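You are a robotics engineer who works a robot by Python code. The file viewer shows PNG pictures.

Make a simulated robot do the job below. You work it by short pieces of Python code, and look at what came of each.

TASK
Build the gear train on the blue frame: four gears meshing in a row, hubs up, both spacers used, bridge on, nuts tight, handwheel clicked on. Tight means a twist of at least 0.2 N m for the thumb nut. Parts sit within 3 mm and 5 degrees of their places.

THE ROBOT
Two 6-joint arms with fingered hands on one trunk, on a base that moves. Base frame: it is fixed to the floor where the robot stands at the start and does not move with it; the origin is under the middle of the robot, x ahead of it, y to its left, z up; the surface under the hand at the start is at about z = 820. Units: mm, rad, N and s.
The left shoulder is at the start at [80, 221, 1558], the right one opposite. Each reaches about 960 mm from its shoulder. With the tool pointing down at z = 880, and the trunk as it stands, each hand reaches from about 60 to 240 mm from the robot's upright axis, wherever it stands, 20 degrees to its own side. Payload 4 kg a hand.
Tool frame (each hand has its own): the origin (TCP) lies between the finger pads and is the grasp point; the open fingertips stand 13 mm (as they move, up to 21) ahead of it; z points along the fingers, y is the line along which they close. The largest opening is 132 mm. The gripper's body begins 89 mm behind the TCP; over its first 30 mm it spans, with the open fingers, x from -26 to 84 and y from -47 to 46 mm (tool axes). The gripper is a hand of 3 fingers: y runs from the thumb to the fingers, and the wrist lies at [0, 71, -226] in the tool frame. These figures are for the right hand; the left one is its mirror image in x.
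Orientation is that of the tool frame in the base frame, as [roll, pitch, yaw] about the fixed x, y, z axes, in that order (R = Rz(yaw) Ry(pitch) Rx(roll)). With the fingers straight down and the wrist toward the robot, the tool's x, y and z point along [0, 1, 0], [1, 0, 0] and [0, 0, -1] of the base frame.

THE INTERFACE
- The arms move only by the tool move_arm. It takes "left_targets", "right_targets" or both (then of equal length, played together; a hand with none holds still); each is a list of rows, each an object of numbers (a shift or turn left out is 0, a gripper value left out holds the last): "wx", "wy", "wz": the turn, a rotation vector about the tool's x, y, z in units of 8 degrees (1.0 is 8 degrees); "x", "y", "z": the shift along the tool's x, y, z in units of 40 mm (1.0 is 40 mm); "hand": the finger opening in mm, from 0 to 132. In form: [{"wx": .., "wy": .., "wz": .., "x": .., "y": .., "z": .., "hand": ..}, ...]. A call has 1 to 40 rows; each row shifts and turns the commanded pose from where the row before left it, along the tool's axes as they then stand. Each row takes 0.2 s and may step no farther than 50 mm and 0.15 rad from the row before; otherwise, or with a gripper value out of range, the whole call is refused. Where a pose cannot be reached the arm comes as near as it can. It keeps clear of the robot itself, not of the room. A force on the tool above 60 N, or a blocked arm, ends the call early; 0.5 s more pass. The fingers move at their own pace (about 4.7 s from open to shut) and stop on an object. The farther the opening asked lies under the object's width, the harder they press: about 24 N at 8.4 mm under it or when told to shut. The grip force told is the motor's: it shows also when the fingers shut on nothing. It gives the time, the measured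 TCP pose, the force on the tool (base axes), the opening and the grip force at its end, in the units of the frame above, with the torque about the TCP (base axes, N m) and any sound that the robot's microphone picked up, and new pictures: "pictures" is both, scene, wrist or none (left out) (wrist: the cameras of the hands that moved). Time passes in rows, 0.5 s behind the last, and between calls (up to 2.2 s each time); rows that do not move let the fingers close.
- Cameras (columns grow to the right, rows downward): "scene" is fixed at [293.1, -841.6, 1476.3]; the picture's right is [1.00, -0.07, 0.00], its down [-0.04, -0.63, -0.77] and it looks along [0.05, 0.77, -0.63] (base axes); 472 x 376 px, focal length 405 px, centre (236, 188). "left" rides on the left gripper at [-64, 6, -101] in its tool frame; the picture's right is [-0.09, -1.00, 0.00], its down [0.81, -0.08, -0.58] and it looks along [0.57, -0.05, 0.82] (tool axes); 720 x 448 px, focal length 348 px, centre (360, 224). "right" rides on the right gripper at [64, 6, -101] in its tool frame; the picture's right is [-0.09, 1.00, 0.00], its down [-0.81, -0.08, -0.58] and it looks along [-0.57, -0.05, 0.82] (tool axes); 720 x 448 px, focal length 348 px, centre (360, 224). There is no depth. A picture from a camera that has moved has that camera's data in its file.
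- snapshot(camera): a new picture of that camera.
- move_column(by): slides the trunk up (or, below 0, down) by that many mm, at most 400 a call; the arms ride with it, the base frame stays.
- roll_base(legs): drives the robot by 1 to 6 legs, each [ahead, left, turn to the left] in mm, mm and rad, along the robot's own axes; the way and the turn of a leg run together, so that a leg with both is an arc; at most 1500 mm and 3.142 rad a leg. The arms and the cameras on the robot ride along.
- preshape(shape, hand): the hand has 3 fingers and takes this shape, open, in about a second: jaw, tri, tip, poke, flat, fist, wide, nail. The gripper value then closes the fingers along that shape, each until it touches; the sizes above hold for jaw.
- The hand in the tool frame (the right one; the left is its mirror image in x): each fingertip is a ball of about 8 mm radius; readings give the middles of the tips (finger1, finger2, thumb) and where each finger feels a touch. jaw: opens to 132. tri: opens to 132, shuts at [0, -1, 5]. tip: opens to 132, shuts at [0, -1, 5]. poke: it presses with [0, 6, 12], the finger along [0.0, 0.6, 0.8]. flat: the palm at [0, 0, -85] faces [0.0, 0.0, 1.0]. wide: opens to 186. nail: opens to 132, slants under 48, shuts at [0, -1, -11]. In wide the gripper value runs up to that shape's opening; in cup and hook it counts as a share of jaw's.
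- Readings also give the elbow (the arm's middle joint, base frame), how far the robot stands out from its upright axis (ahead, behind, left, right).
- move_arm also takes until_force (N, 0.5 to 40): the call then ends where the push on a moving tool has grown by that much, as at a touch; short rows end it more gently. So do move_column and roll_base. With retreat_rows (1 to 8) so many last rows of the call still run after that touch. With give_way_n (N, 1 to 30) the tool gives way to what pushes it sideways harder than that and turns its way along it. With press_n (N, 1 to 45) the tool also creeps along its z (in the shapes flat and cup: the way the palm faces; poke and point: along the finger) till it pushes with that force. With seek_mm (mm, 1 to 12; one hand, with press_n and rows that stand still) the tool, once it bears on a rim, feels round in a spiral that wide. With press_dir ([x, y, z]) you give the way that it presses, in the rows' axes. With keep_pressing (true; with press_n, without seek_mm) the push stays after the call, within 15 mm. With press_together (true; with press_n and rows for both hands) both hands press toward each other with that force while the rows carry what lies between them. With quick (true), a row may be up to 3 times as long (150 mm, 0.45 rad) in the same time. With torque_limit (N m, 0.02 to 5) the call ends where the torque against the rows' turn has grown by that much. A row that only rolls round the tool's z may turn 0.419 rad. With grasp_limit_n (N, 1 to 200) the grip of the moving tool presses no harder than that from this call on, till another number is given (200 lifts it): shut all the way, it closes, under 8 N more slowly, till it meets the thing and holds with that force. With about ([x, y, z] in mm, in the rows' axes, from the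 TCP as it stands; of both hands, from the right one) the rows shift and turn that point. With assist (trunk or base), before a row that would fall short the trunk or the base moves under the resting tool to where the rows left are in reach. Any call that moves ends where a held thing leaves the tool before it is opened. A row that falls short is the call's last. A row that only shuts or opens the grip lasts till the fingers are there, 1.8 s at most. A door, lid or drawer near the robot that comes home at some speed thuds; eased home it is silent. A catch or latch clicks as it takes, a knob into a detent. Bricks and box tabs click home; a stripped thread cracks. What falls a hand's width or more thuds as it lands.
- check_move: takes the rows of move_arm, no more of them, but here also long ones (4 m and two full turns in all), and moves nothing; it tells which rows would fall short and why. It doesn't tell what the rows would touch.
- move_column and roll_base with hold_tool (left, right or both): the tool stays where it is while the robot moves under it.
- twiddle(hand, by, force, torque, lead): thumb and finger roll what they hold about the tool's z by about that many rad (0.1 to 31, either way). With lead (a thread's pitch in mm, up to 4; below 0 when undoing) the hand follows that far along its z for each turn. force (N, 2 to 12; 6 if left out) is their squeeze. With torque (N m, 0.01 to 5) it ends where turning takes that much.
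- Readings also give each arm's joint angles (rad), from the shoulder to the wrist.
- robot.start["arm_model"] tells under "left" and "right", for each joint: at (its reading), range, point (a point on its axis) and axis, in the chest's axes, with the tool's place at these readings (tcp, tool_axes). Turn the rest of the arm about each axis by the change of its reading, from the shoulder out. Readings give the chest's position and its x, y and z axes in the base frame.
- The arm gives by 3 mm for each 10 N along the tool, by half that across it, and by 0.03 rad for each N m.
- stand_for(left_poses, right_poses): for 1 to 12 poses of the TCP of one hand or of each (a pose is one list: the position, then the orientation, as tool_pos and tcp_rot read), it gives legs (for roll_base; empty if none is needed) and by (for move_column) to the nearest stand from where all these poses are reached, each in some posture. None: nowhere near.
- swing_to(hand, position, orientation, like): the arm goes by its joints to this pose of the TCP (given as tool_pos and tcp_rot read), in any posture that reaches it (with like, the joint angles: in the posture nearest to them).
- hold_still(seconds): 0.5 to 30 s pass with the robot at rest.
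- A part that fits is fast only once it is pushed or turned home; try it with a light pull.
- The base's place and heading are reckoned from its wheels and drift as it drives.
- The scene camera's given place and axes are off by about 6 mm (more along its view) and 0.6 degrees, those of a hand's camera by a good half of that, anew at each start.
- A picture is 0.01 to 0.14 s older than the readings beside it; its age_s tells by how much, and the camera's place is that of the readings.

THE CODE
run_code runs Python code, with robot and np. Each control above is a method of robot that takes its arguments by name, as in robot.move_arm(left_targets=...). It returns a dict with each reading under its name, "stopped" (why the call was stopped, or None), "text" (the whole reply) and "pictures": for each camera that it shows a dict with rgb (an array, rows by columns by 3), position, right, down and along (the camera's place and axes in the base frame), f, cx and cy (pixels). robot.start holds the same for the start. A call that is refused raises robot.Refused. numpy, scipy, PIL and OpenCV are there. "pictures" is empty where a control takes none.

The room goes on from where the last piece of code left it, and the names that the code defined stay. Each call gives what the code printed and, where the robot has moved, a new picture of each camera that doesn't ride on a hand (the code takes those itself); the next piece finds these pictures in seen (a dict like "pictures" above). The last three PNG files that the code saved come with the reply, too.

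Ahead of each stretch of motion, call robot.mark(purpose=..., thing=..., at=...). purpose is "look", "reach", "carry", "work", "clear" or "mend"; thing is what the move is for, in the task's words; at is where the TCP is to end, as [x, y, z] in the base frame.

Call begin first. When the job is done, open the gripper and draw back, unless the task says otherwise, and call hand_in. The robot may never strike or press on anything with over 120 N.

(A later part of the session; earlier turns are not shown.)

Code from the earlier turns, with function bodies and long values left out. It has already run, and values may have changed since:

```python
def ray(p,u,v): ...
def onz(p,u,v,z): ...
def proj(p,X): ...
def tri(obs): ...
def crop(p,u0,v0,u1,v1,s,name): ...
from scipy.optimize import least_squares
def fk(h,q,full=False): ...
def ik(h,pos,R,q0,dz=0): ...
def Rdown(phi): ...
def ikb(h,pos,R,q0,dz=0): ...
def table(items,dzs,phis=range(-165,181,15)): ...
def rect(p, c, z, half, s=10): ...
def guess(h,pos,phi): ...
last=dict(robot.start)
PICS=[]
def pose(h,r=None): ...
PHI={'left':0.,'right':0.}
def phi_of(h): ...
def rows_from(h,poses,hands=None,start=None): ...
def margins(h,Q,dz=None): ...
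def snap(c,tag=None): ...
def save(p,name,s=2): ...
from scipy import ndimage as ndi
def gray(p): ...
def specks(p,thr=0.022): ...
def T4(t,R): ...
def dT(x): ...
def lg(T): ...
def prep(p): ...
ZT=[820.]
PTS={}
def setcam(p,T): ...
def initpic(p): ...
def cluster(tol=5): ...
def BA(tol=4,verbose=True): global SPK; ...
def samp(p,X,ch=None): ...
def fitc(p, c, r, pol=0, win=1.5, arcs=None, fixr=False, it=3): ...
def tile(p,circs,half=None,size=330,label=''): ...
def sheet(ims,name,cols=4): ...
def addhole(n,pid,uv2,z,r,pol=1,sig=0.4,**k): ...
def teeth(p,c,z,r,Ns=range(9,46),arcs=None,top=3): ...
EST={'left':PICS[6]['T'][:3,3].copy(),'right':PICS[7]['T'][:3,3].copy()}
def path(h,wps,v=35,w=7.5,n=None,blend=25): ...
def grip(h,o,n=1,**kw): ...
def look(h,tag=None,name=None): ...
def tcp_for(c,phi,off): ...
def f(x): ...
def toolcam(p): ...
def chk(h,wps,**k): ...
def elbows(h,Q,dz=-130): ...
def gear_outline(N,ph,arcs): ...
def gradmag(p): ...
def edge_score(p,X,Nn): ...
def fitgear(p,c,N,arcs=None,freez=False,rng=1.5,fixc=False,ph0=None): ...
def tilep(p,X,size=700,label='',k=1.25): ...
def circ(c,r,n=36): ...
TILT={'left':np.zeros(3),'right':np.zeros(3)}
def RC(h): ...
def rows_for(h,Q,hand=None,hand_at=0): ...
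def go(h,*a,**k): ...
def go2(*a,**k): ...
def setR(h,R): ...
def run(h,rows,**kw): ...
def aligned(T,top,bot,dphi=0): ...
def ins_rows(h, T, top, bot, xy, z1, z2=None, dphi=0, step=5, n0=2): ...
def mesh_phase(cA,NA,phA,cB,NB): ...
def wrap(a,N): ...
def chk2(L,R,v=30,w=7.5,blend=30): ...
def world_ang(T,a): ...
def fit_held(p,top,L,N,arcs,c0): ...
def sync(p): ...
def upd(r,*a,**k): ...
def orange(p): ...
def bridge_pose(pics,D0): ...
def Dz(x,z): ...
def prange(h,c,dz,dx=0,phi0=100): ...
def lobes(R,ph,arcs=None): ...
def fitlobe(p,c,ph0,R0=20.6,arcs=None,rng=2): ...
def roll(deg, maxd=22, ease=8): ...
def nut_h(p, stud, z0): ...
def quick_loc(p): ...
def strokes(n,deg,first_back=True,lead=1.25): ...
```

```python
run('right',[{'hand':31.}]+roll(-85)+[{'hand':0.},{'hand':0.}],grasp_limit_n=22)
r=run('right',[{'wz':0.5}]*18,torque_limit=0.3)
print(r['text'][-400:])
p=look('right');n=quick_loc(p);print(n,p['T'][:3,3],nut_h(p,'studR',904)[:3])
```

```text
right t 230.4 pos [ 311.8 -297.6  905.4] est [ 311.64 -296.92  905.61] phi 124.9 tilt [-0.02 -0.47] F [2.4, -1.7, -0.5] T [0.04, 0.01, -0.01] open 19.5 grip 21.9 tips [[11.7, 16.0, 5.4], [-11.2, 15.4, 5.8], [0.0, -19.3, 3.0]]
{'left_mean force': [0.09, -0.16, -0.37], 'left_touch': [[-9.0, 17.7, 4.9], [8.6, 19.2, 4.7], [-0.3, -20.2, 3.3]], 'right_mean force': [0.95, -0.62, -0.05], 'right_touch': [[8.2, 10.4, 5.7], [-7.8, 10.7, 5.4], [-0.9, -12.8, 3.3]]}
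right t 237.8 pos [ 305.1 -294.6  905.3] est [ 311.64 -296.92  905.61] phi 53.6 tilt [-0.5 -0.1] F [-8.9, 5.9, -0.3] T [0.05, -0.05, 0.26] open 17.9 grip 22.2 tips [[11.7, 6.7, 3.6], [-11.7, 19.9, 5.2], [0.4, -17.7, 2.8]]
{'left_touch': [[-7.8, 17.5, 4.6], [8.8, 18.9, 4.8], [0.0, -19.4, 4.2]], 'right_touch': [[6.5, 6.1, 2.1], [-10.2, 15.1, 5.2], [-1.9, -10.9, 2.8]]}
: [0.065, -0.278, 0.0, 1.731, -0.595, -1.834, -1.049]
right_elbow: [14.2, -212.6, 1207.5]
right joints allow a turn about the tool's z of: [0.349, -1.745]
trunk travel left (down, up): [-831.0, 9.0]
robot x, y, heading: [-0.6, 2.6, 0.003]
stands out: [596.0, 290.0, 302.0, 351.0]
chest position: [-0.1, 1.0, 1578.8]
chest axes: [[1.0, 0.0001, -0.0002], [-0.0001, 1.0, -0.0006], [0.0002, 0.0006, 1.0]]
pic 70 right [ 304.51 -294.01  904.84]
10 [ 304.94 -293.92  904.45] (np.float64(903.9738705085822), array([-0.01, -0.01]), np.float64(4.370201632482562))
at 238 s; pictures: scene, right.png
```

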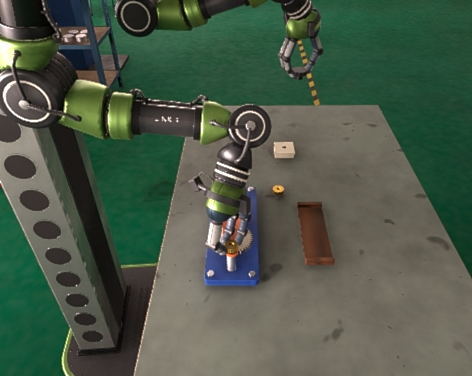

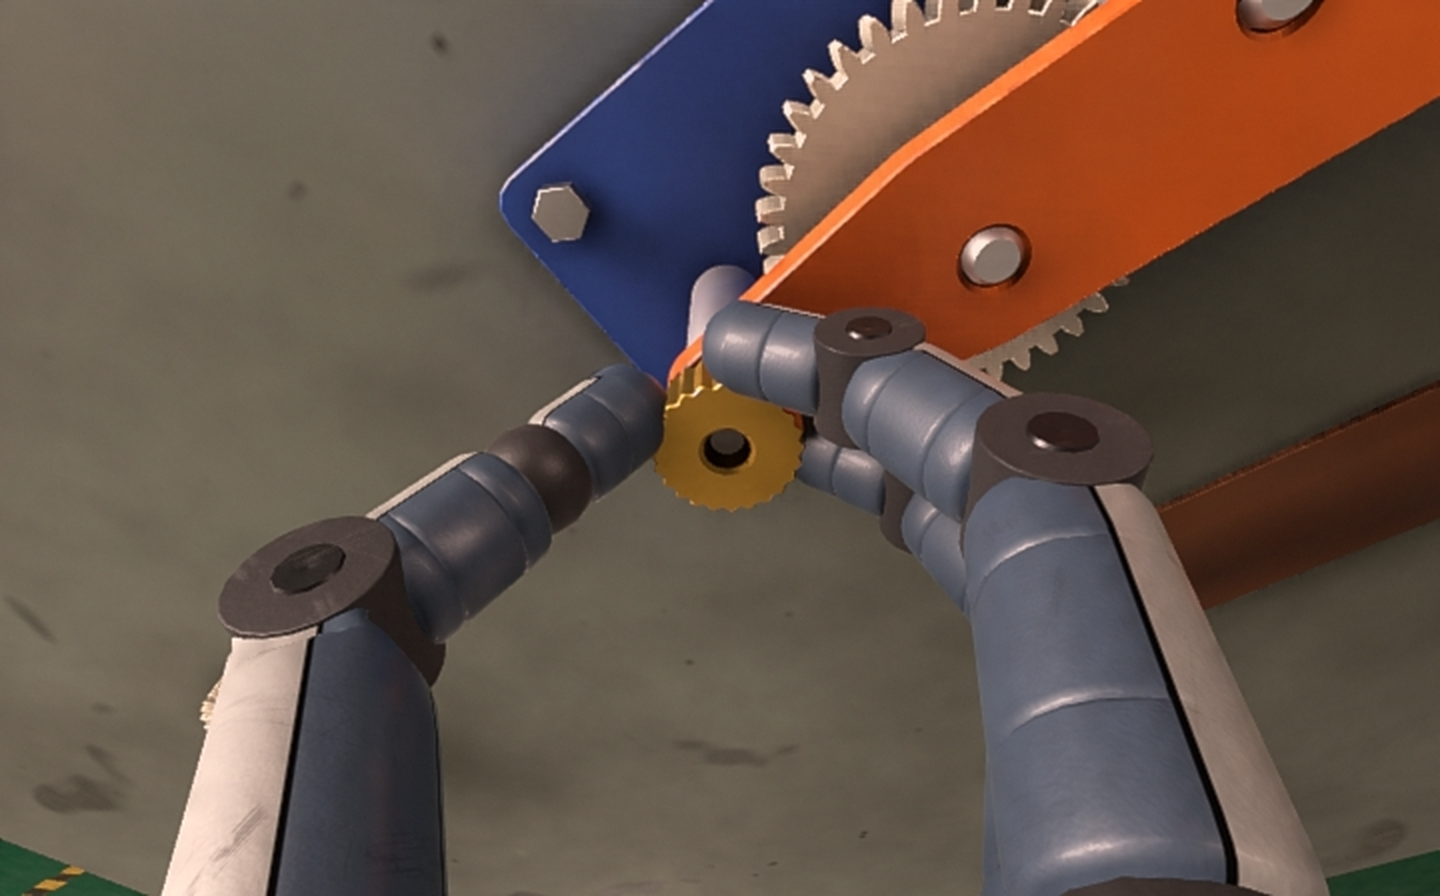

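```python
def tq(h,stud,tcp=None):
    F=np.array(last[h+'_force']);d=((pose(h)[0] if tcp is None else tcp)-PTS[stud])/1000;return last[h+'_ft_torque'][2]+d[0]*F[1]-d[1]*F[0]
print(tq('right','studR',p['T'][:3,3]))
r=robot.hold_still(seconds=0.5);upd(r,('right',));print(tq('right','studR',p['T'][:3,3]))
def knurl(pp,stud,z,arcs=None):
    return teeth(pp,PTS[stud],z,13.5,range(20,32),arcs,2)
for i in(67,68,69,70):print(i,knurl(PICS[i],'studR',904.9,[(-100,0)]))
```

```text
0.24728142368451286
right t 238.3 pos [ 305.1 -294.6  905.2] est [ 311.64 -296.92  905.61] phi 53.6 tilt [-0.5 -0.1] F [-10.6, 6.1, 0.1] T [0.03, -0.03, 0.28] open 17.8 grip 21.3 tips [[11.7, 6.7, 3.6], [-11.7, 19.9, 5.2], [0.4, -17.7, 2.8]]
{'left_mean force': [-0.07, -0.12, -0.15], 'left_touch': [[-9.0, 17.4, 5.0], [9.0, 18.2, 5.5], [-0.6, -20.6, 3.7]], 'right_mean force': [-9.92, 6.05, -0.16], 'right_touch': [[6.4, 5.3, 2.6], [-10.4, 15.3, 5.3], [-1.6, -10.8, 3.7]]}
0.2710387187091745
67 [(20, np.float64(1.7), np.float64(-1.0)), (21, np.float64(1.5), np.float64(-2.2))]
68 [(22, np.float64(1.7), np.float64(2.2)), (21, np.float64(1.4), np.float64(4.0))]
69 [(21, np.float64(1.6), np.float64(0.7)), (20, np.float64(1.4), np.float64(2.1))]
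70 [(23, np.float64(1.3), np.float64(-7.6)), (22, np.float64(1.2), np.float64(-5.1))]
at 238 s; pictures: scene
```

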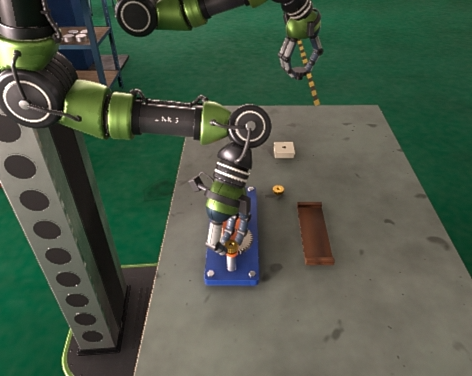

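```python
ab=(np.linalg.inv(p['T'])@np.r_[PTS['studR'],1])[:3];print(ab)
r=robot.move_arm(right_targets=[{'hand':0.}]+[{'wz':0.5}]*3,grasp_limit_n=32,about=[float(ab[0]),float(ab[1]),4.]);upd(r,('right',))
p=look('right');n=quick_loc(p);print(n,p['T'][:3,3],nut_h(p,'studR',904)[:3],tq('right','studR',p['T'][:3,3]))
```

```text
[-7.17  1.57  3.11]
right t 239.8 pos [ 304.2 -292.9  904.6] est [ 311.64 -296.92  905.61] phi 41.6 tilt [-0.54  0.13] F [-10.9, 5.6, 0.8] T [0.03, -0.02, 0.21] open 17.1 grip 24.0 tips [[11.6, 5.4, 3.1], [-11.7, 19.9, 5.2], [-0.5, -16.7, 3.2]]
{'left_touch': [[-9.6, 18.2, 5.1], [8.6, 19.2, 4.8], [-0.7, -20.2, 4.2]], 'right_touch': [[6.0, 3.4, 2.9], [-10.2, 15.1, 5.7], [-1.6, -11.4, 3.9]]}
pic 71 right [ 304.12 -292.14  905.16]
13 [ 305.15 -291.99  904.27] (np.float64(904.2117906989425), array([-0.16, -0.12]), np.float64(4.336391707589422)) 0.2274795566388605
at 240 s; pictures: scene, right.png
```

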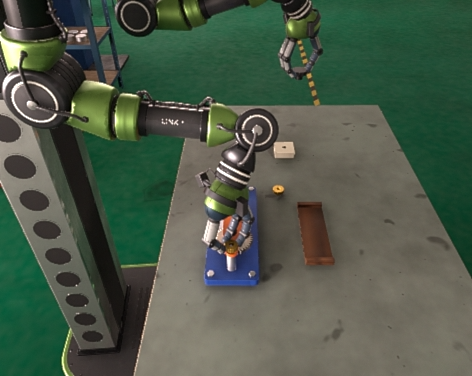

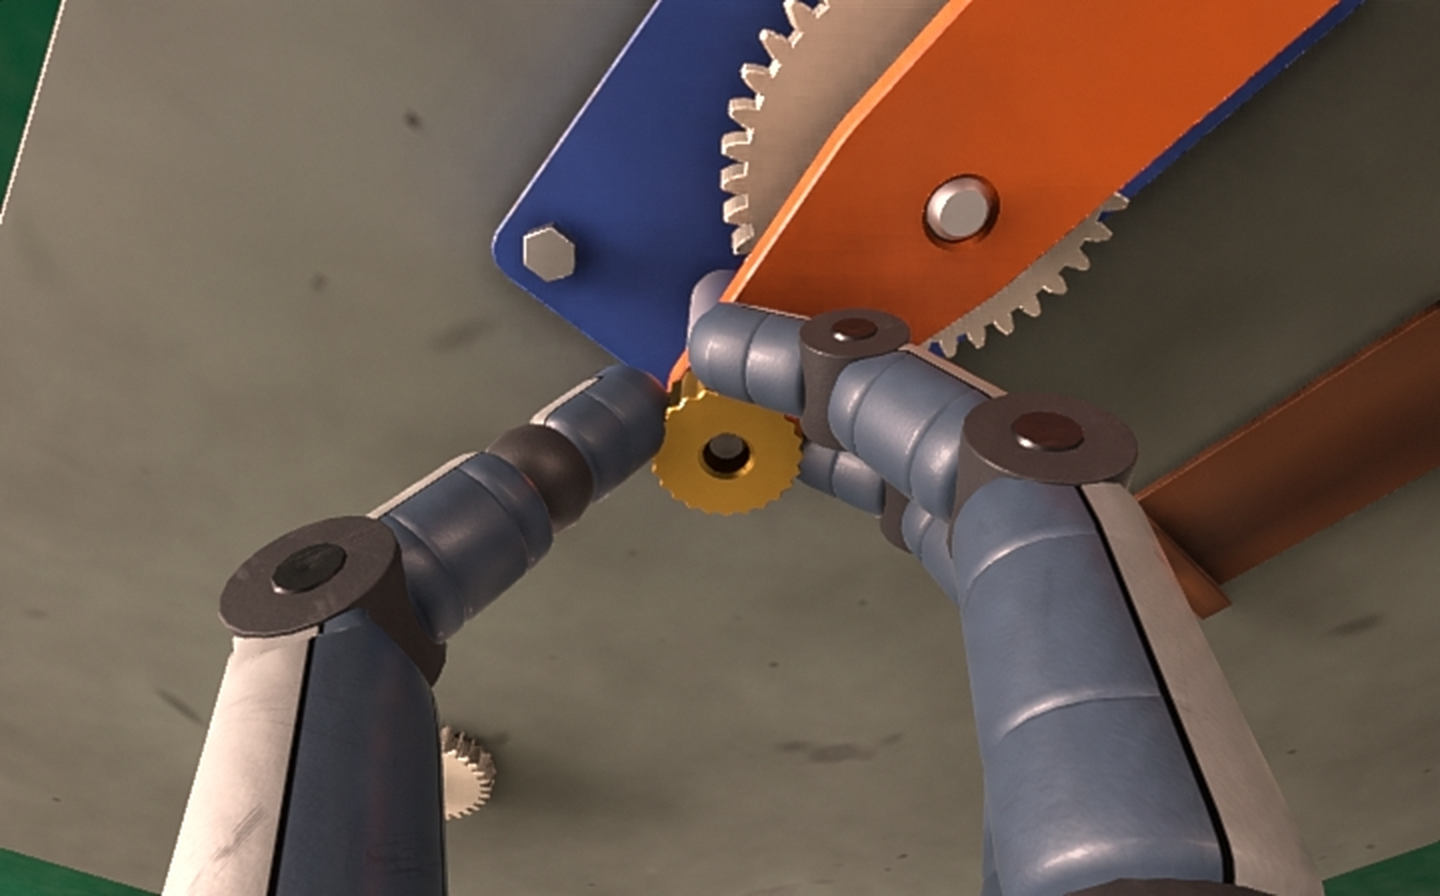

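```python
def knurl(pp,stud,z=904.1):
    c,r,e_=fitc(pp,np.r_[PTS[stud][:2],z],4.35,pol=1,win=1.5,it=4);dv=c-pp['position'];a0=np.degrees(np.arctan2(dv[1],dv[0]))
    a=np.radians(np.arange(a0-45,a0+45,.5));o=orange(pp);rs=np.arange(12.3,15,.1)
    v=np.array([samp(o,c+[0,0,.7]+rr*np.c_[np.cos(a),np.sin(a),0*a]) for rr in rs]).sum(0);v-=ndi.gaussian_filter1d(v,25,mode='nearest')
    out=[(N,(v*np.hanning(len(v))*np.exp(1j*N*a)).mean()) for N in(20,22,24,26,28)]
    return [(N,int(abs(f)),round(float(np.degrees(np.angle(f))/N),1)) for N,f in out]
for i in(66,67,68,69,70,71):print(i,knurl(PICS[i],'studR'))
for h,c,ph in(('right',(445.5,-48.6,837),170),('right',(332,-58,935),170),('right',(332,-58,906),170)):print(c,prange(h,c,20,phi0=ph))
```

```text
66 [(20, 25, 8.9), (22, 47, 2.9), (24, 59, -2.1), (26, 52, -6.3), (28, 31, 3.0)]
67 [(20, 38, -5.1), (22, 58, 6.4), (24, 66, 1.0), (26, 56, -3.4), (28, 33, 5.8)]
68 [(20, 28, -1.9), (22, 52, -6.4), (24, 66, 4.6), (26, 61, -0.0), (28, 41, -4.1)]
69 [(20, 29, -7.1), (22, 53, 5.2), (24, 66, 0.2), (26, 59, -4.1), (28, 37, 5.1)]
70 [(20, 37, -0.7), (22, 60, -4.5), (24, 69, 7.4), (26, 58, 3.7), (28, 35, 0.6)]
71 [(20, 39, 0.8), (22, 62, -4.2), (24, 72, 6.7), (26, 60, 2.0), (28, 36, -1.9)]
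(445.5, -48.6, 837) [-145, 200]
(332, -58, 935) [100, 205]
(332, -58, 906) [90, 205]
at 240 s; pictures: none, as the robot has not moved
```

```python
robot.mark(purpose='clear',thing='right thumb nut',at=[310,-295,945])
grip('right',40,n=2,grasp_limit_n=9)
p=look('right');quick_loc(p);sync(p);print(PHI)
ph=185
xy=tcp_for(PTS['nut1'],ph,(-0.4,1.6))
robot.mark(purpose='reach',thing='left thumb nut',at=[*map(float,xy),837])
e=EST['right'].copy()
go('right',[(*e[:2],945,62),(xy[0]-12,xy[1]-20,930,ph-8),(*xy,854,ph)],blend=20,v=30)
p=look('right');im=addhole('nut1',p['id'],None,835.3,4.3);BA(2.5,False)
d=(np.linalg.inv(p['T'])@np.r_[PTS['nut1'],1])[:3];print(d,PTS['nut1'])
```

```text
right t 243.5 pos [ 306.2 -292.1  904.9] est [ 311.64 -296.92  905.61] phi 41.1 tilt [-0.23 -0.05] F [-0.2, 0.8, 2.6] T [0.04, -0.03, 0.04] open 40.2 grip 0.1 tips [[12.3, 28.1, 4.9], [-11.7, 28.0, 5.7], [-0.1, -28.3, 4.6]]
{'left_mean force': [0.12, 0.06, -0.04], 'left_touch': [[-9.5, 17.7, 5.7], [9.2, 19.4, 4.3], [0.2, -20.6, 3.5]], 'right_mean force': [-0.16, 0.19, 0.93], 'right_touch': [[11.5, 27.0, 13.3], None, None]}
pic 72 right [ 305.4  -291.53  904.56]
sync right [ 305.19 -291.28  904.08] 41.031515279824156 [-0.07  0.19  0.  ]
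{'left': np.float64(-162.0), 'right': np.float64(41.031515279824156)}
right t 248.8 pos [455.1 -52.6 855.9] est [446.89 -48.9  854.  ] phi 185.0 tilt [ 0.  -0.4] F [0.2, -0.7, 0.1] T [-0.01, 0.0, 0.0] open 39.3 grip 0.1 tips [[11.5, 28.7, 6.5], [-11.7, 28.0, 5.7], [-0.1, -28.3, 4.6]]
{'left_touch': [[-9.1, 18.1, 5.1], [8.7, 19.4, 5.6], [-0.5, -19.7, 4.1]]}
pic 73 right [454.39 -53.23 855.95]
nut1 73 [444.9  -48.82 835.3 ] 4.22 0.04
mounts {'left': array([ 3.87, -2.47,  0.78, -0.89, -3.56, -0.43]), 'right': array([ 0.9 ,  0.05, -1.74,  3.12,  0.42, -1.67])} sd [0.23 0.88 1.23 0.48 0.52 0.49 0.16 0.88 1.22 0.36 0.41 0.45 1.5 ] table 819.87 n 896 med err 0.116
[-5.44  9.19 20.85] [445.15 -48.55 835.3 ]
at 249 s; pictures: scene, right.png
```

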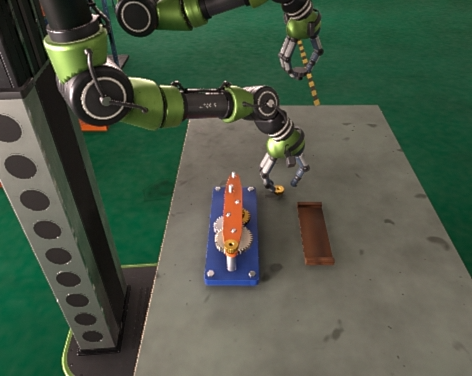

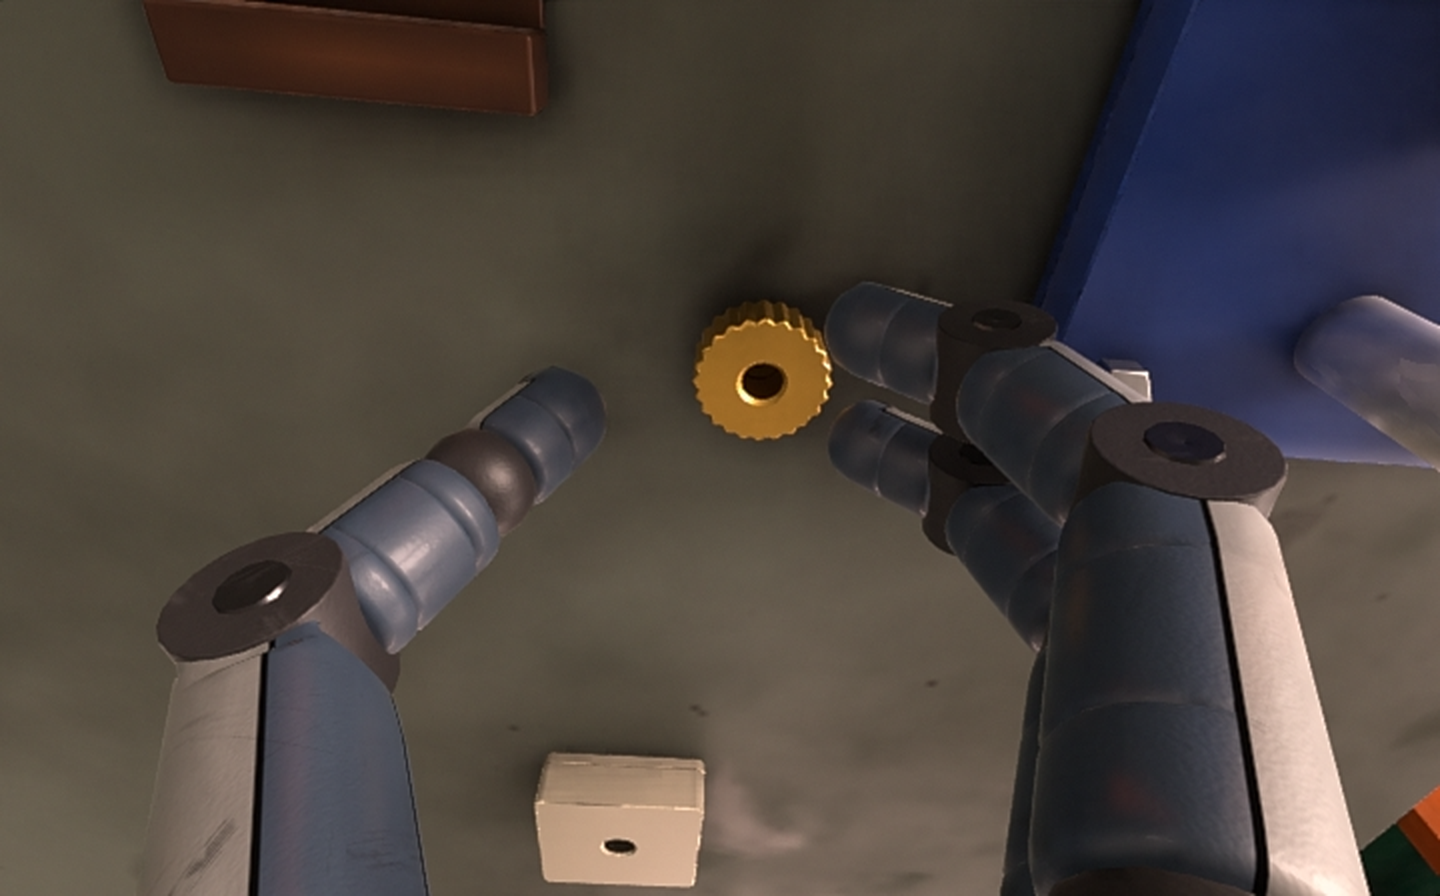

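```python
EST['right']=p['T'][:3,3].copy()
e=EST['right']+Rdown(ph)@(d-[-0.3,1.6,1.6])
go('right',[(*e[:2],848,ph),(*e,ph)],v=10,hand=36,blend=4)
p=look('right');addhole('nut1',p['id'],None,835.3,4.3,win=2);quick_loc(p);d=(np.linalg.inv(p['T'])@np.r_[PTS['nut1'],1])[:3];print(d)
assert np.linalg.norm(d-[-0.3,1.6,1.6])<2.5
grip('right',0,n=3,grasp_limit_n=9)
pg=look('right','grasp nut1');crop(pg,260,110,460,310,4,'b.png')
assert 17<last['right_opening']<30
ph=202
xy=tcp_for(PTS['studL'],ph,(-0.3,1.6))
robot.mark(purpose='carry',thing='left thumb nut',at=[*map(float,xy),911])
go('right',[(*e[:2],930,188),(*xy,936,ph),(*xy,923,ph)],blend=30,v=28)
p=look('right');crop(p,260,110,460,310,4,'a.png')
```

```text
right t 250.1 pos [447.4 -48.5 836.3] est [446.75 -48.57 836.94] phi 185.0 tilt [ 0.  -0.4] F [-0.4, 0.1, 0.4] T [0.01, 0.02, 0.02] open 36.7 grip 0.0 tips [[11.7, 25.8, 5.2], [-12.5, 25.7, 4.8], [0.3, -26.8, 4.5]]
{'left_touch': [[-9.0, 18.4, 5.3], [8.9, 19.2, 5.1], [-0.4, -20.1, 3.3]]}
pic 74 right [446.62 -49.25 837.12]
nut1 74 [445.47 -49.13 835.3 ] 4.27 0.06
[-0.17  1.15  1.77]
right t 251.8 pos [447.3 -48.6 836.1] est [446.75 -48.57 836.94] phi 185.0 tilt [ 0.  -0.4] F [-0.3, -0.1, 0.2] T [0.01, 0.01, 0.02] open 21.9 grip 9.2 tips [[11.9, 16.8, 5.1], [-12.3, 17.3, 5.2], [-0.3, -18.5, 3.8]]
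{'left_mean force': [-0.07, 0.01, -0.44], 'left_touch': [[-8.3, 18.0, 5.1], [8.4, 18.9, 4.4], [0.5, -20.2, 4.4]], 'right_mean force': [-0.14, 0.3, 0.0], 'right_touch': [[7.4, 12.8, 5.0], [-8.5, 12.9, 5.0], [-1.6, -12.2, 3.0]]}
pic 75 right [446.53 -49.35 836.87]
right t 254.3 pos [334.6 -58.9 921.8] est [333.89 -57.23 923.  ] phi 202.1 tilt [ 0.46 -0.12] F [0.0, -0.5, -0.8] T [0.0, 0.02, -0.01] open 21.8 grip 9.4 tips [[11.9, 16.8, 5.1], [-12.3, 17.3, 5.2], [-0.3, -18.5, 3.8]]
{'left_touch': [[-8.5, 18.4, 4.4], [9.5, 19.0, 5.1], [-0.4, -20.0, 3.8]], 'right_touch': [[8.2, 12.2, 4.9], [-8.4, 13.0, 5.1], [-1.0, -11.9, 3.1]]}
pic 76 right [334.04 -58.37 921.17]
at 254 s; pictures: scene, b.png, right.png, a.png
```

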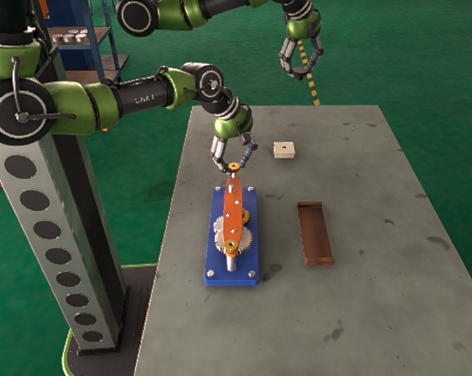

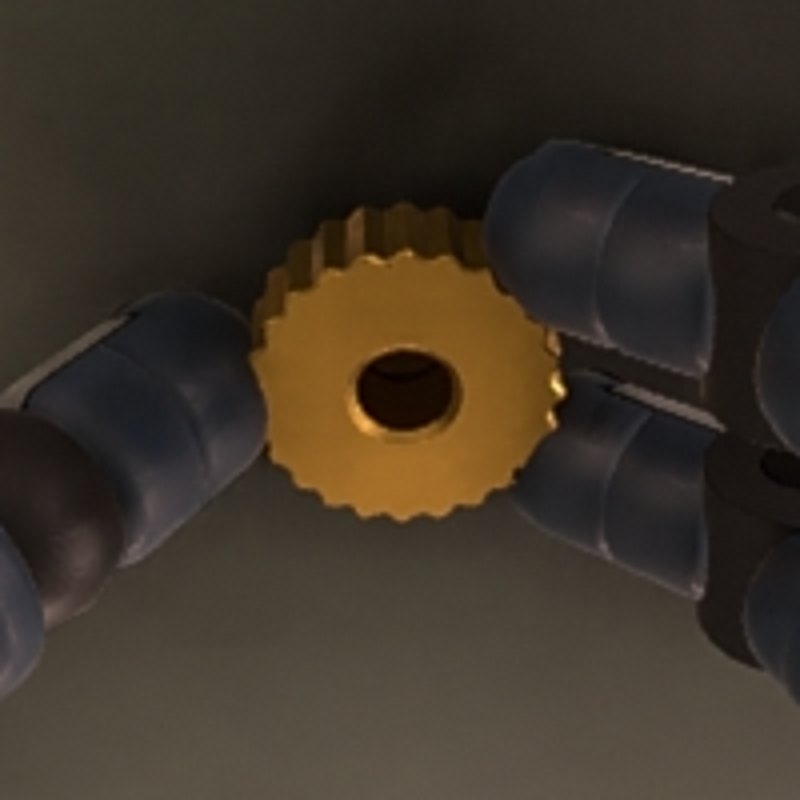

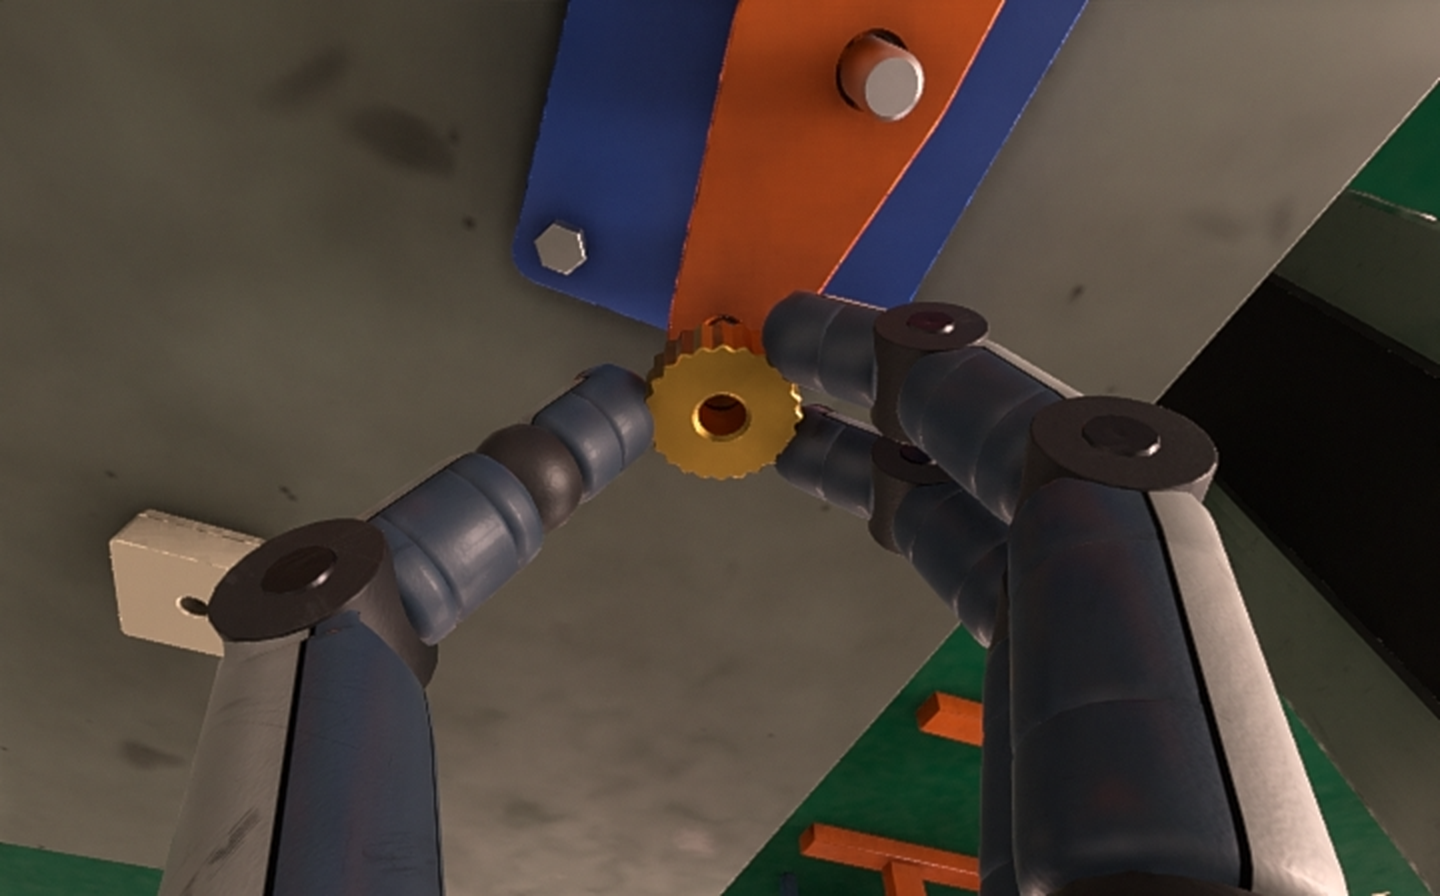

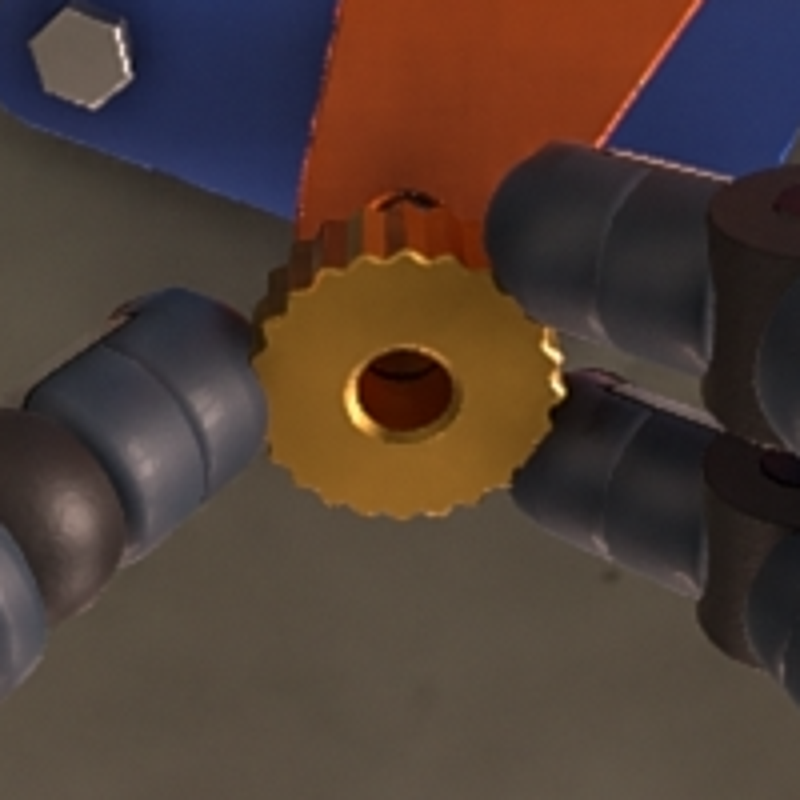

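```python
BA(2.5,False);print(p['T'][:3,3],p['x'],pg['T'][:3,3])
q=toolcam(p);zt=pg['T'][2,3]-PTS['nut1'][2]
cg_,r,e_=fitc(toolcam(pg),onz(q,260+405/4,110+390/4,zt),4.25,pol=1,win=0.7);print(cg_,r)
c,r,e_=fitc(q,cg_,4.25,pol=1,win=0.6);print(c,r,e_)
ci,ri,e_=fitc(p,onz(p,893/2,87/2,906),3.9,pol=0,win=.5);print('input tip',ci,ri,PTS['hole'])
print('stud in tool',np.linalg.inv(p['T'])@np.r_[PTS['studL'],1],PTS['studL'])
for u,v,rp in((530,475,52),(600,415,48)):
    o,dd=ray(q,u/2,v/2);t=-o[0]/dd[0];print('thumb',o+t*dd,rp/2*t/347.7)
tilep(p,np.r_[circ(np.r_[PTS['studL'][:2],888.8],5.2),circ(ci,ri)]).save('a.png')
print([(a,margins('right',np.array([[332.4,-57.7,910,x] for x in np.linspace(202,a,8)]))[-1]) for a in(85,90,95,202,206)])
```

```text
mounts {'left': array([ 3.86, -2.39,  0.77, -0.84, -3.5 , -0.49]), 'right': array([ 0.91,  0.1 , -1.76,  3.09,  0.32, -1.63])} sd [0.22 0.88 1.22 0.48 0.52 0.48 0.15 0.87 1.22 0.35 0.4  0.43 1.5 ] table 819.93 n 936 med err 0.119
[334.21 -57.88 921.67] [-0.39 -0.34 -0.51 -0.32 -0.3   0.83] [446.37 -49.12 836.94]
[-0.78  1.36  1.59] 4.287331109680603
[-0.77  1.35  1.59] 4.289942140935303 0.030324334885793114
input tip [ 322.54 -113.07  906.  ] 3.999943555529818 [ 321.93 -113.26  835.34]
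stud in tool [-1.05  1.76 19.33  1.  ] [332.33 -57.62 902.33]
thumb [  0.   -29.75 -13.07] 8.704849810483072
thumb [  0.   -20.72   3.73] 8.800887505027605
[(85, 0.02), (90, 0.05), (95, 0.09), (202, 0.22), (206, 0.09)]
at 254 s; pictures: a.png
```

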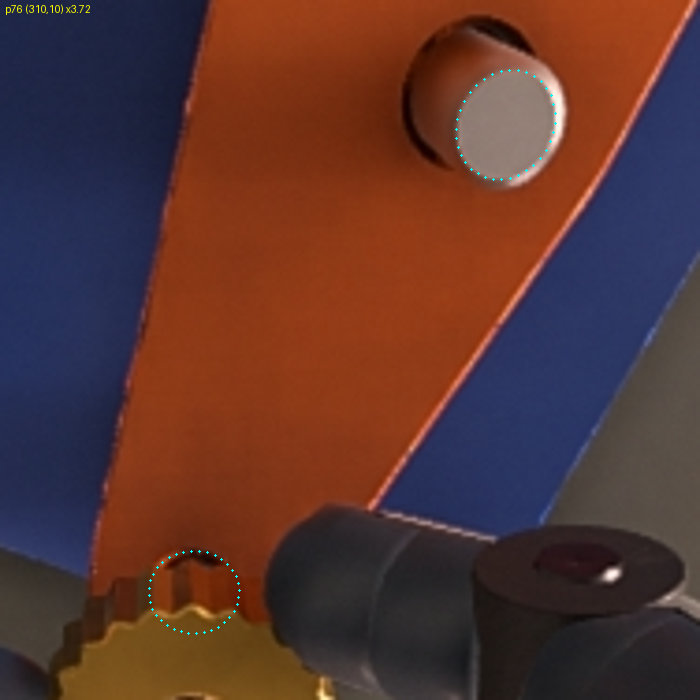

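```python
rows=ins_rows('right',p['T'],(-0.77,1.35,1.6),(-0.77,1.3,16.9),PTS['studL'],903,892.5,step=2,n0=1)
r=run('right',rows,until_force=3)
p=look('right');print(quick_loc(p),p['T'][:3,3],nut_h(p,'studL',909.5)[:3],EST['right'],np.linalg.inv(p['T'])@np.r_[PTS['studL'],1])
```

```text
STOPPED stopped in row 7 (right hand): the force on the tool changed by as much as was asked; the commanded pose now lies on the row's line, as far along as the tool got
right t 256.7 pos [333.2 -57.7 911.9] est [333.46 -57.14 910.73] phi 202.0 tilt [-0.55 -0.1 ] F [0.9, -0.6, 0.2] T [-0.06, -0.01, -0.01] open 21.7 grip 9.0 tips [[11.9, 16.8, 5.1], [-12.3, 17.3, 5.2], [-0.3, -18.5, 3.8]]
{'left_touch': [[-9.1, 17.8, 4.5], [9.2, 19.2, 4.5], [0.1, -19.9, 4.2]], 'right_touch': [[8.5, 12.2, 5.0], [-8.7, 12.6, 5.1], [-0.9, -13.5, 3.8]], 'stopped in row 7 (right hand)': "the force on the tool changed by as much as was asked; the commanded pose now lies on the row's line, as far along as the tool got"}
pic 77 right [333.84 -57.7  912.12]
9 [333.68 -57.87 911.32] (np.float64(909.741752843963), array([0.06, 0.02]), np.float64(4.292025166547466)) [333.46 -57.14 913.1 ] [-0.73  1.08  9.01  1.  ]
at 257 s; pictures: scene, right.png
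```

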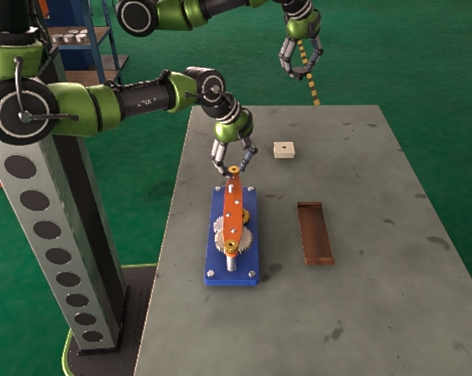

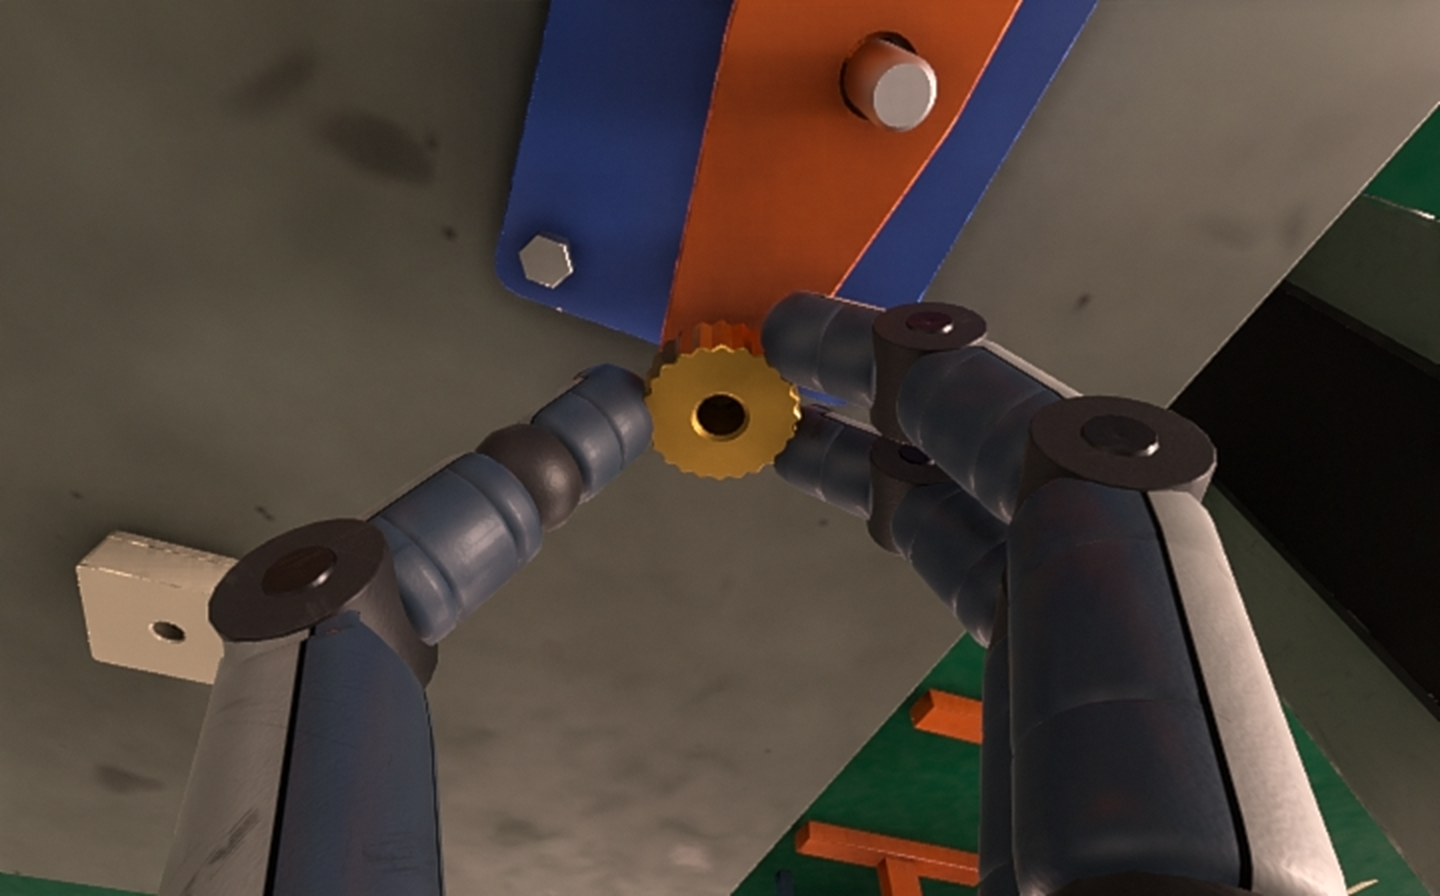

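```python
roll.__defaults__=(23.8,8.5)
EST['right']=p['T'][:3,3].copy()
robot.mark(purpose='work',thing='left thumb nut',at=[332.3,-57.6,906])
rows=roll(112);rows[0].update(x=-0.5/40,y=1.0/40,z=0.4/40)
rows+=strokes(1,112)
for k in range(6):
    r=run('right',rows,grasp_limit_n=9,torque_limit=0.15);rows=strokes(2,112)
    p=look('right');n=quick_loc(p);nh=nut_h(p,'studL',p['T'][2,3]-1.3);print(n,p['T'][:3,3],nh[:3])
    if r['stopped'] or last['right_ft_torque'][2]>0.09 or abs(nh[0]-(909.7-0.77*(k+1)))>0.8 or np.linalg.norm(p['T'][:2,3]-PTS['studL'][:2])>2.2:break
```

```text
right t 263.0 pos [333.1 -57.3 909.4] est [332.56 -57.78 910.55] phi 90.1 tilt [-0.17  0.15] F [1.4, -1.6, 1.1] T [-0.01, 0.02, 0.02] open 20.4 grip 9.0 tips [[11.7, 16.1, 4.6], [-11.8, 16.2, 5.4], [0.4, -19.8, 4.3]]
{'left_touch': [[-9.3, 17.7, 5.6], [9.1, 19.1, 5.1], [-0.2, -19.3, 4.2]], 'right_touch': [[8.4, 11.3, 5.1], [-8.7, 11.4, 5.0], [-0.3, -14.3, 3.7]]}
pic 78 right [332.75 -56.75 909.34]
7 [332.94 -57.63 908.99] (np.float64(909.2400872658867), array([-0.01, -0.05]), np.float64(4.442814172882624))
right t 272.6 pos [332.8 -57.6 909.4] est [332.55 -57.77 909.77] phi 89.9 tilt [-0.46 -0.2 ] F [2.4, -2.2, 0.5] T [-0.01, -0.03, 0.08] open 19.0 grip 6.4 tips [[11.4, 16.9, 4.8], [-11.8, 16.2, 5.4], [0.4, -19.8, 4.3]]
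{'left_touch': [[-9.0, 17.7, 4.9], [9.1, 19.4, 4.9], [0.0, -20.0, 4.2]], 'right_touch': [[7.7, 11.2, 4.2], [-8.0, 11.2, 5.0], [0.1, -13.3, 4.1]]}
pic 79 right [331.86 -58.16 909.59]
8 [332.4  -58.25 909.07] (np.float64(908.3097439594117), array([-0.04, -0.37]), np.float64(4.407108094538209))
right t 282.6 pos [334.  -58.  907.8] est [332.54 -57.77 908.99] phi 90.0 tilt [-0.34 -0.21] F [1.0, -2.1, 0.2] T [0.02, 0.02, 0.02] open 21.3 grip 9.3 tips [[11.4, 16.9, 4.8], [-12.2, 16.7, 5.0], [0.3, -18.7, 4.1]]
{'left_touch': [[-8.7, 17.7, 4.0], [9.8, 19.1, 4.6], [0.1, -19.3, 4.3]], 'right_touch': [[8.0, 12.5, 4.4], [-8.3, 12.2, 5.0], [0.8, -13.4, 4.5]]}
pic 80 right [332.73 -58.83 908.06]
9 [332.55 -58.52 908.26] (np.float64(907.3074352732608), array([0.  , 0.04]), np.float64(4.386256028462499))
right t 292.4 pos [332.6 -57.2 907.5] est [332.53 -57.77 908.21] phi 90.0 tilt [-0.23  0.09] F [2.4, -0.8, -0.2] T [0.01, -0.03, 0.04] open 19.8 grip 9.4 tips [[11.7, 15.4, 5.1], [-12.1, 15.5, 4.8], [-0.1, -20.7, 4.1]]
{'left_touch': [[-8.5, 18.6, 4.7], [8.8, 19.3, 5.0], [-0.8, -19.6, 3.2]], 'right_touch': [[7.7, 10.9, 4.2], [-8.2, 10.5, 5.0], [-0.1, -12.8, 4.6]]}
pic 81 right [332.15 -57.8  907.93]
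5 [331.85 -58.25 908.17] (np.float64(906.9395147497378), array([-0.07, -0.66]), np.float64(4.436369608183107))
right t 302.0 pos [332.7 -58.7 906.1] est [332.52 -57.77 907.43] phi 89.9 tilt [-0.46  0.15] F [0.3, -1.5, 0.3] T [0.01, -0.01, 0.06] open 22.0 grip 9.3 tips [[11.7, 15.4, 5.1], [-11.5, 16.4, 3.5], [-0.1, -20.7, 4.1]]
{'left_touch': [[-9.6, 17.9, 5.1], [8.8, 19.0, 4.7], [0.0, -19.1, 3.4]], 'right_touch': [[8.0, 11.0, 5.3], [-8.3, 11.3, 4.2], [0.0, -13.5, 4.3]]}
pic 82 right [332.28 -58.53 906.96]
8 [332.07 -58.31 907.44] (np.float64(906.2170313106917), array([-0.08, -0.73]), np.float64(4.466926367038644))
right t 312.1 pos [332.8 -59.3 906.6] est [332.52 -57.77 906.66] phi 89.9 tilt [-0.34 -0.32] F [3.9, -3.4, 0.3] T [-0.02, -0.03, 0.0] open 19.8 grip 9.0 tips [[12.5, 16.9, 4.6], [-11.5, 16.4, 3.5], [0.4, -18.2, 4.1]]
{'left_touch': [[-8.8, 18.4, 4.7], [8.8, 18.0, 5.2], [0.5, -20.6, 4.4]], 'right_touch': [[8.4, 11.7, 5.8], [-7.9, 12.3, 4.3], [1.0, -13.3, 3.8]]}
pic 83 right [332.28 -59.32 905.8 ]
9 [332.28 -59.83 906.64] (np.float64(905.5940675180218), array([-0.17, -1.65]), np.float64(4.493806089078701))
at 312 s; pictures: scene, right.png
```

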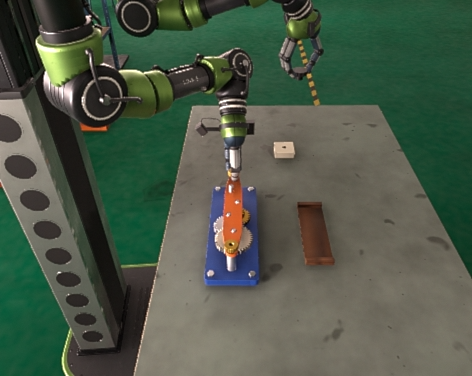

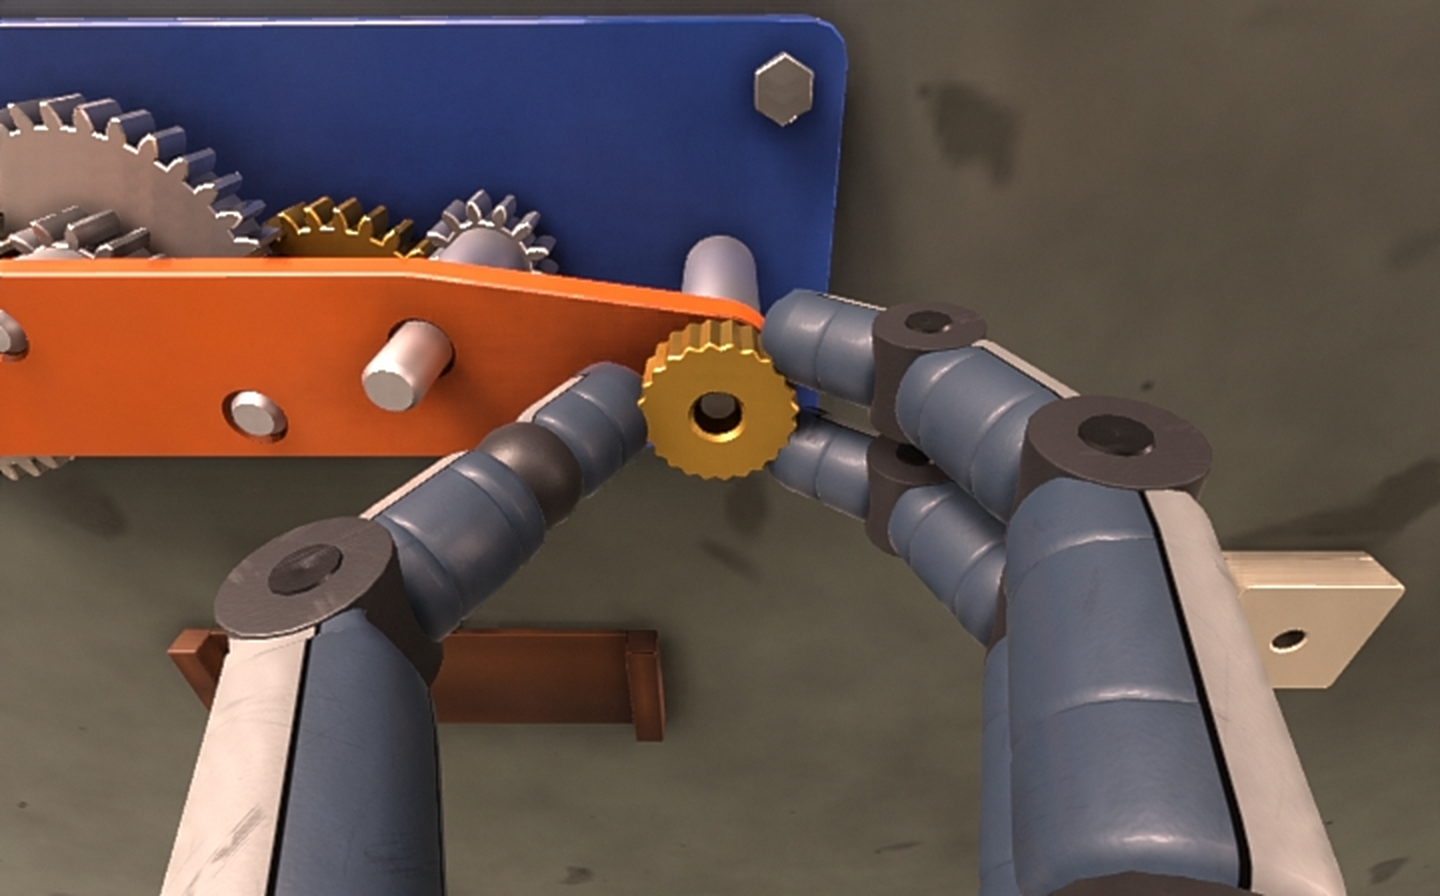

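```python
print(EST, PHI, TILT)
print(last['text'] if isinstance(last,dict) and 'text' in last else last)
print(strokes(1,112,lead=0))
```

```text
{'left': array([ 530.,  190., 1045.]), 'right': array([332.52, -57.77, 906.66])} {'left': np.float64(-162.0), 'right': np.float64(90.00100214488836)} {'left': array([0., 0., 0.]), 'right': array([0.  , 0.01, 0.  ])}
t: 312.1
left_tool_pos: [529.4, 191.7, 1046.4]
left_tcp_rot: [-3.141, 0.0, -1.256]
left_force: [0.1, -0.4, -0.1]
left_ft_torque: [-0.01, 0.01, -0.02]
left_opening: 33.3
left_gripper_force: 14.2
left_shape: jaw
left_fingertips: [[-11.8, 23.0, 5.2], [12.4, 23.6, 5.1], [-0.1, -26.2, 4.0]]
left_touch: [[-8.8, 18.4, 4.7], [8.8, 18.0, 5.2], [0.5, -20.6, 4.4]]
left_joint angles: [-0.134, 0.019, 0.0, 1.861, -0.3, -1.244, -2.691]
left_elbow: [125.7, 214.2, 1207.3]
right_tool_pos: [332.8, -59.3, 906.6]
right_tcp_rot: [-3.136, -0.006, 3.139]
right_force: [3.9, -3.4, 0.3]
right_ft_torque: [-0.02, -0.03, 0.0]
right_opening: 19.8
right_gripper_force: 9.0
right_shape: tip
right_fingertips: [[12.5, 16.9, 4.6], [-11.5, 16.4, 3.5], [0.4, -18.2, 4.1]]
right_touch: [[8.4, 11.7, 5.8], [-7.9, 12.3, 4.3], [1.0, -13.3, 3.8]]
right_joint angles: [-0.749, -0.08, 0.0, 1.557, -0.532, -1.95, -0.901]
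right_elbow: [85.2, -216.3, 1203.2]
right joints allow a turn about the tool's z of: [0.175, -1.92]
trunk travel left (down, up): [-831.0, 9.0]
robot x, y, heading: [-0.7, 2.5, 0.003]
stands out: [597.0, 290.0, 301.0, 322.0]
chest position: [2.2, -0.7, 1579.1]
chest axes: [[1.0, 0.0, -0.0021], [0.0, 1.0, 0.0002], [0.0021, -0.0002, 1.0]]
[{'hand': 31.0}, {'wz': -1.0625}, {'wz': -2.96875}, {'wz': -2.96875}, {'wz': -2.96875}, {'wz': -2.96875}, {'wz': -1.0625}, {'hand': 12.0}, {'wz': 1.0625}, {'wz': 2.96875}, {'wz': 2.96875}, {'wz': 2.96875}, {'wz': 2.96875}, {'wz': 1.0625}]
at 312 s; pictures: none, as the robot has not moved
```

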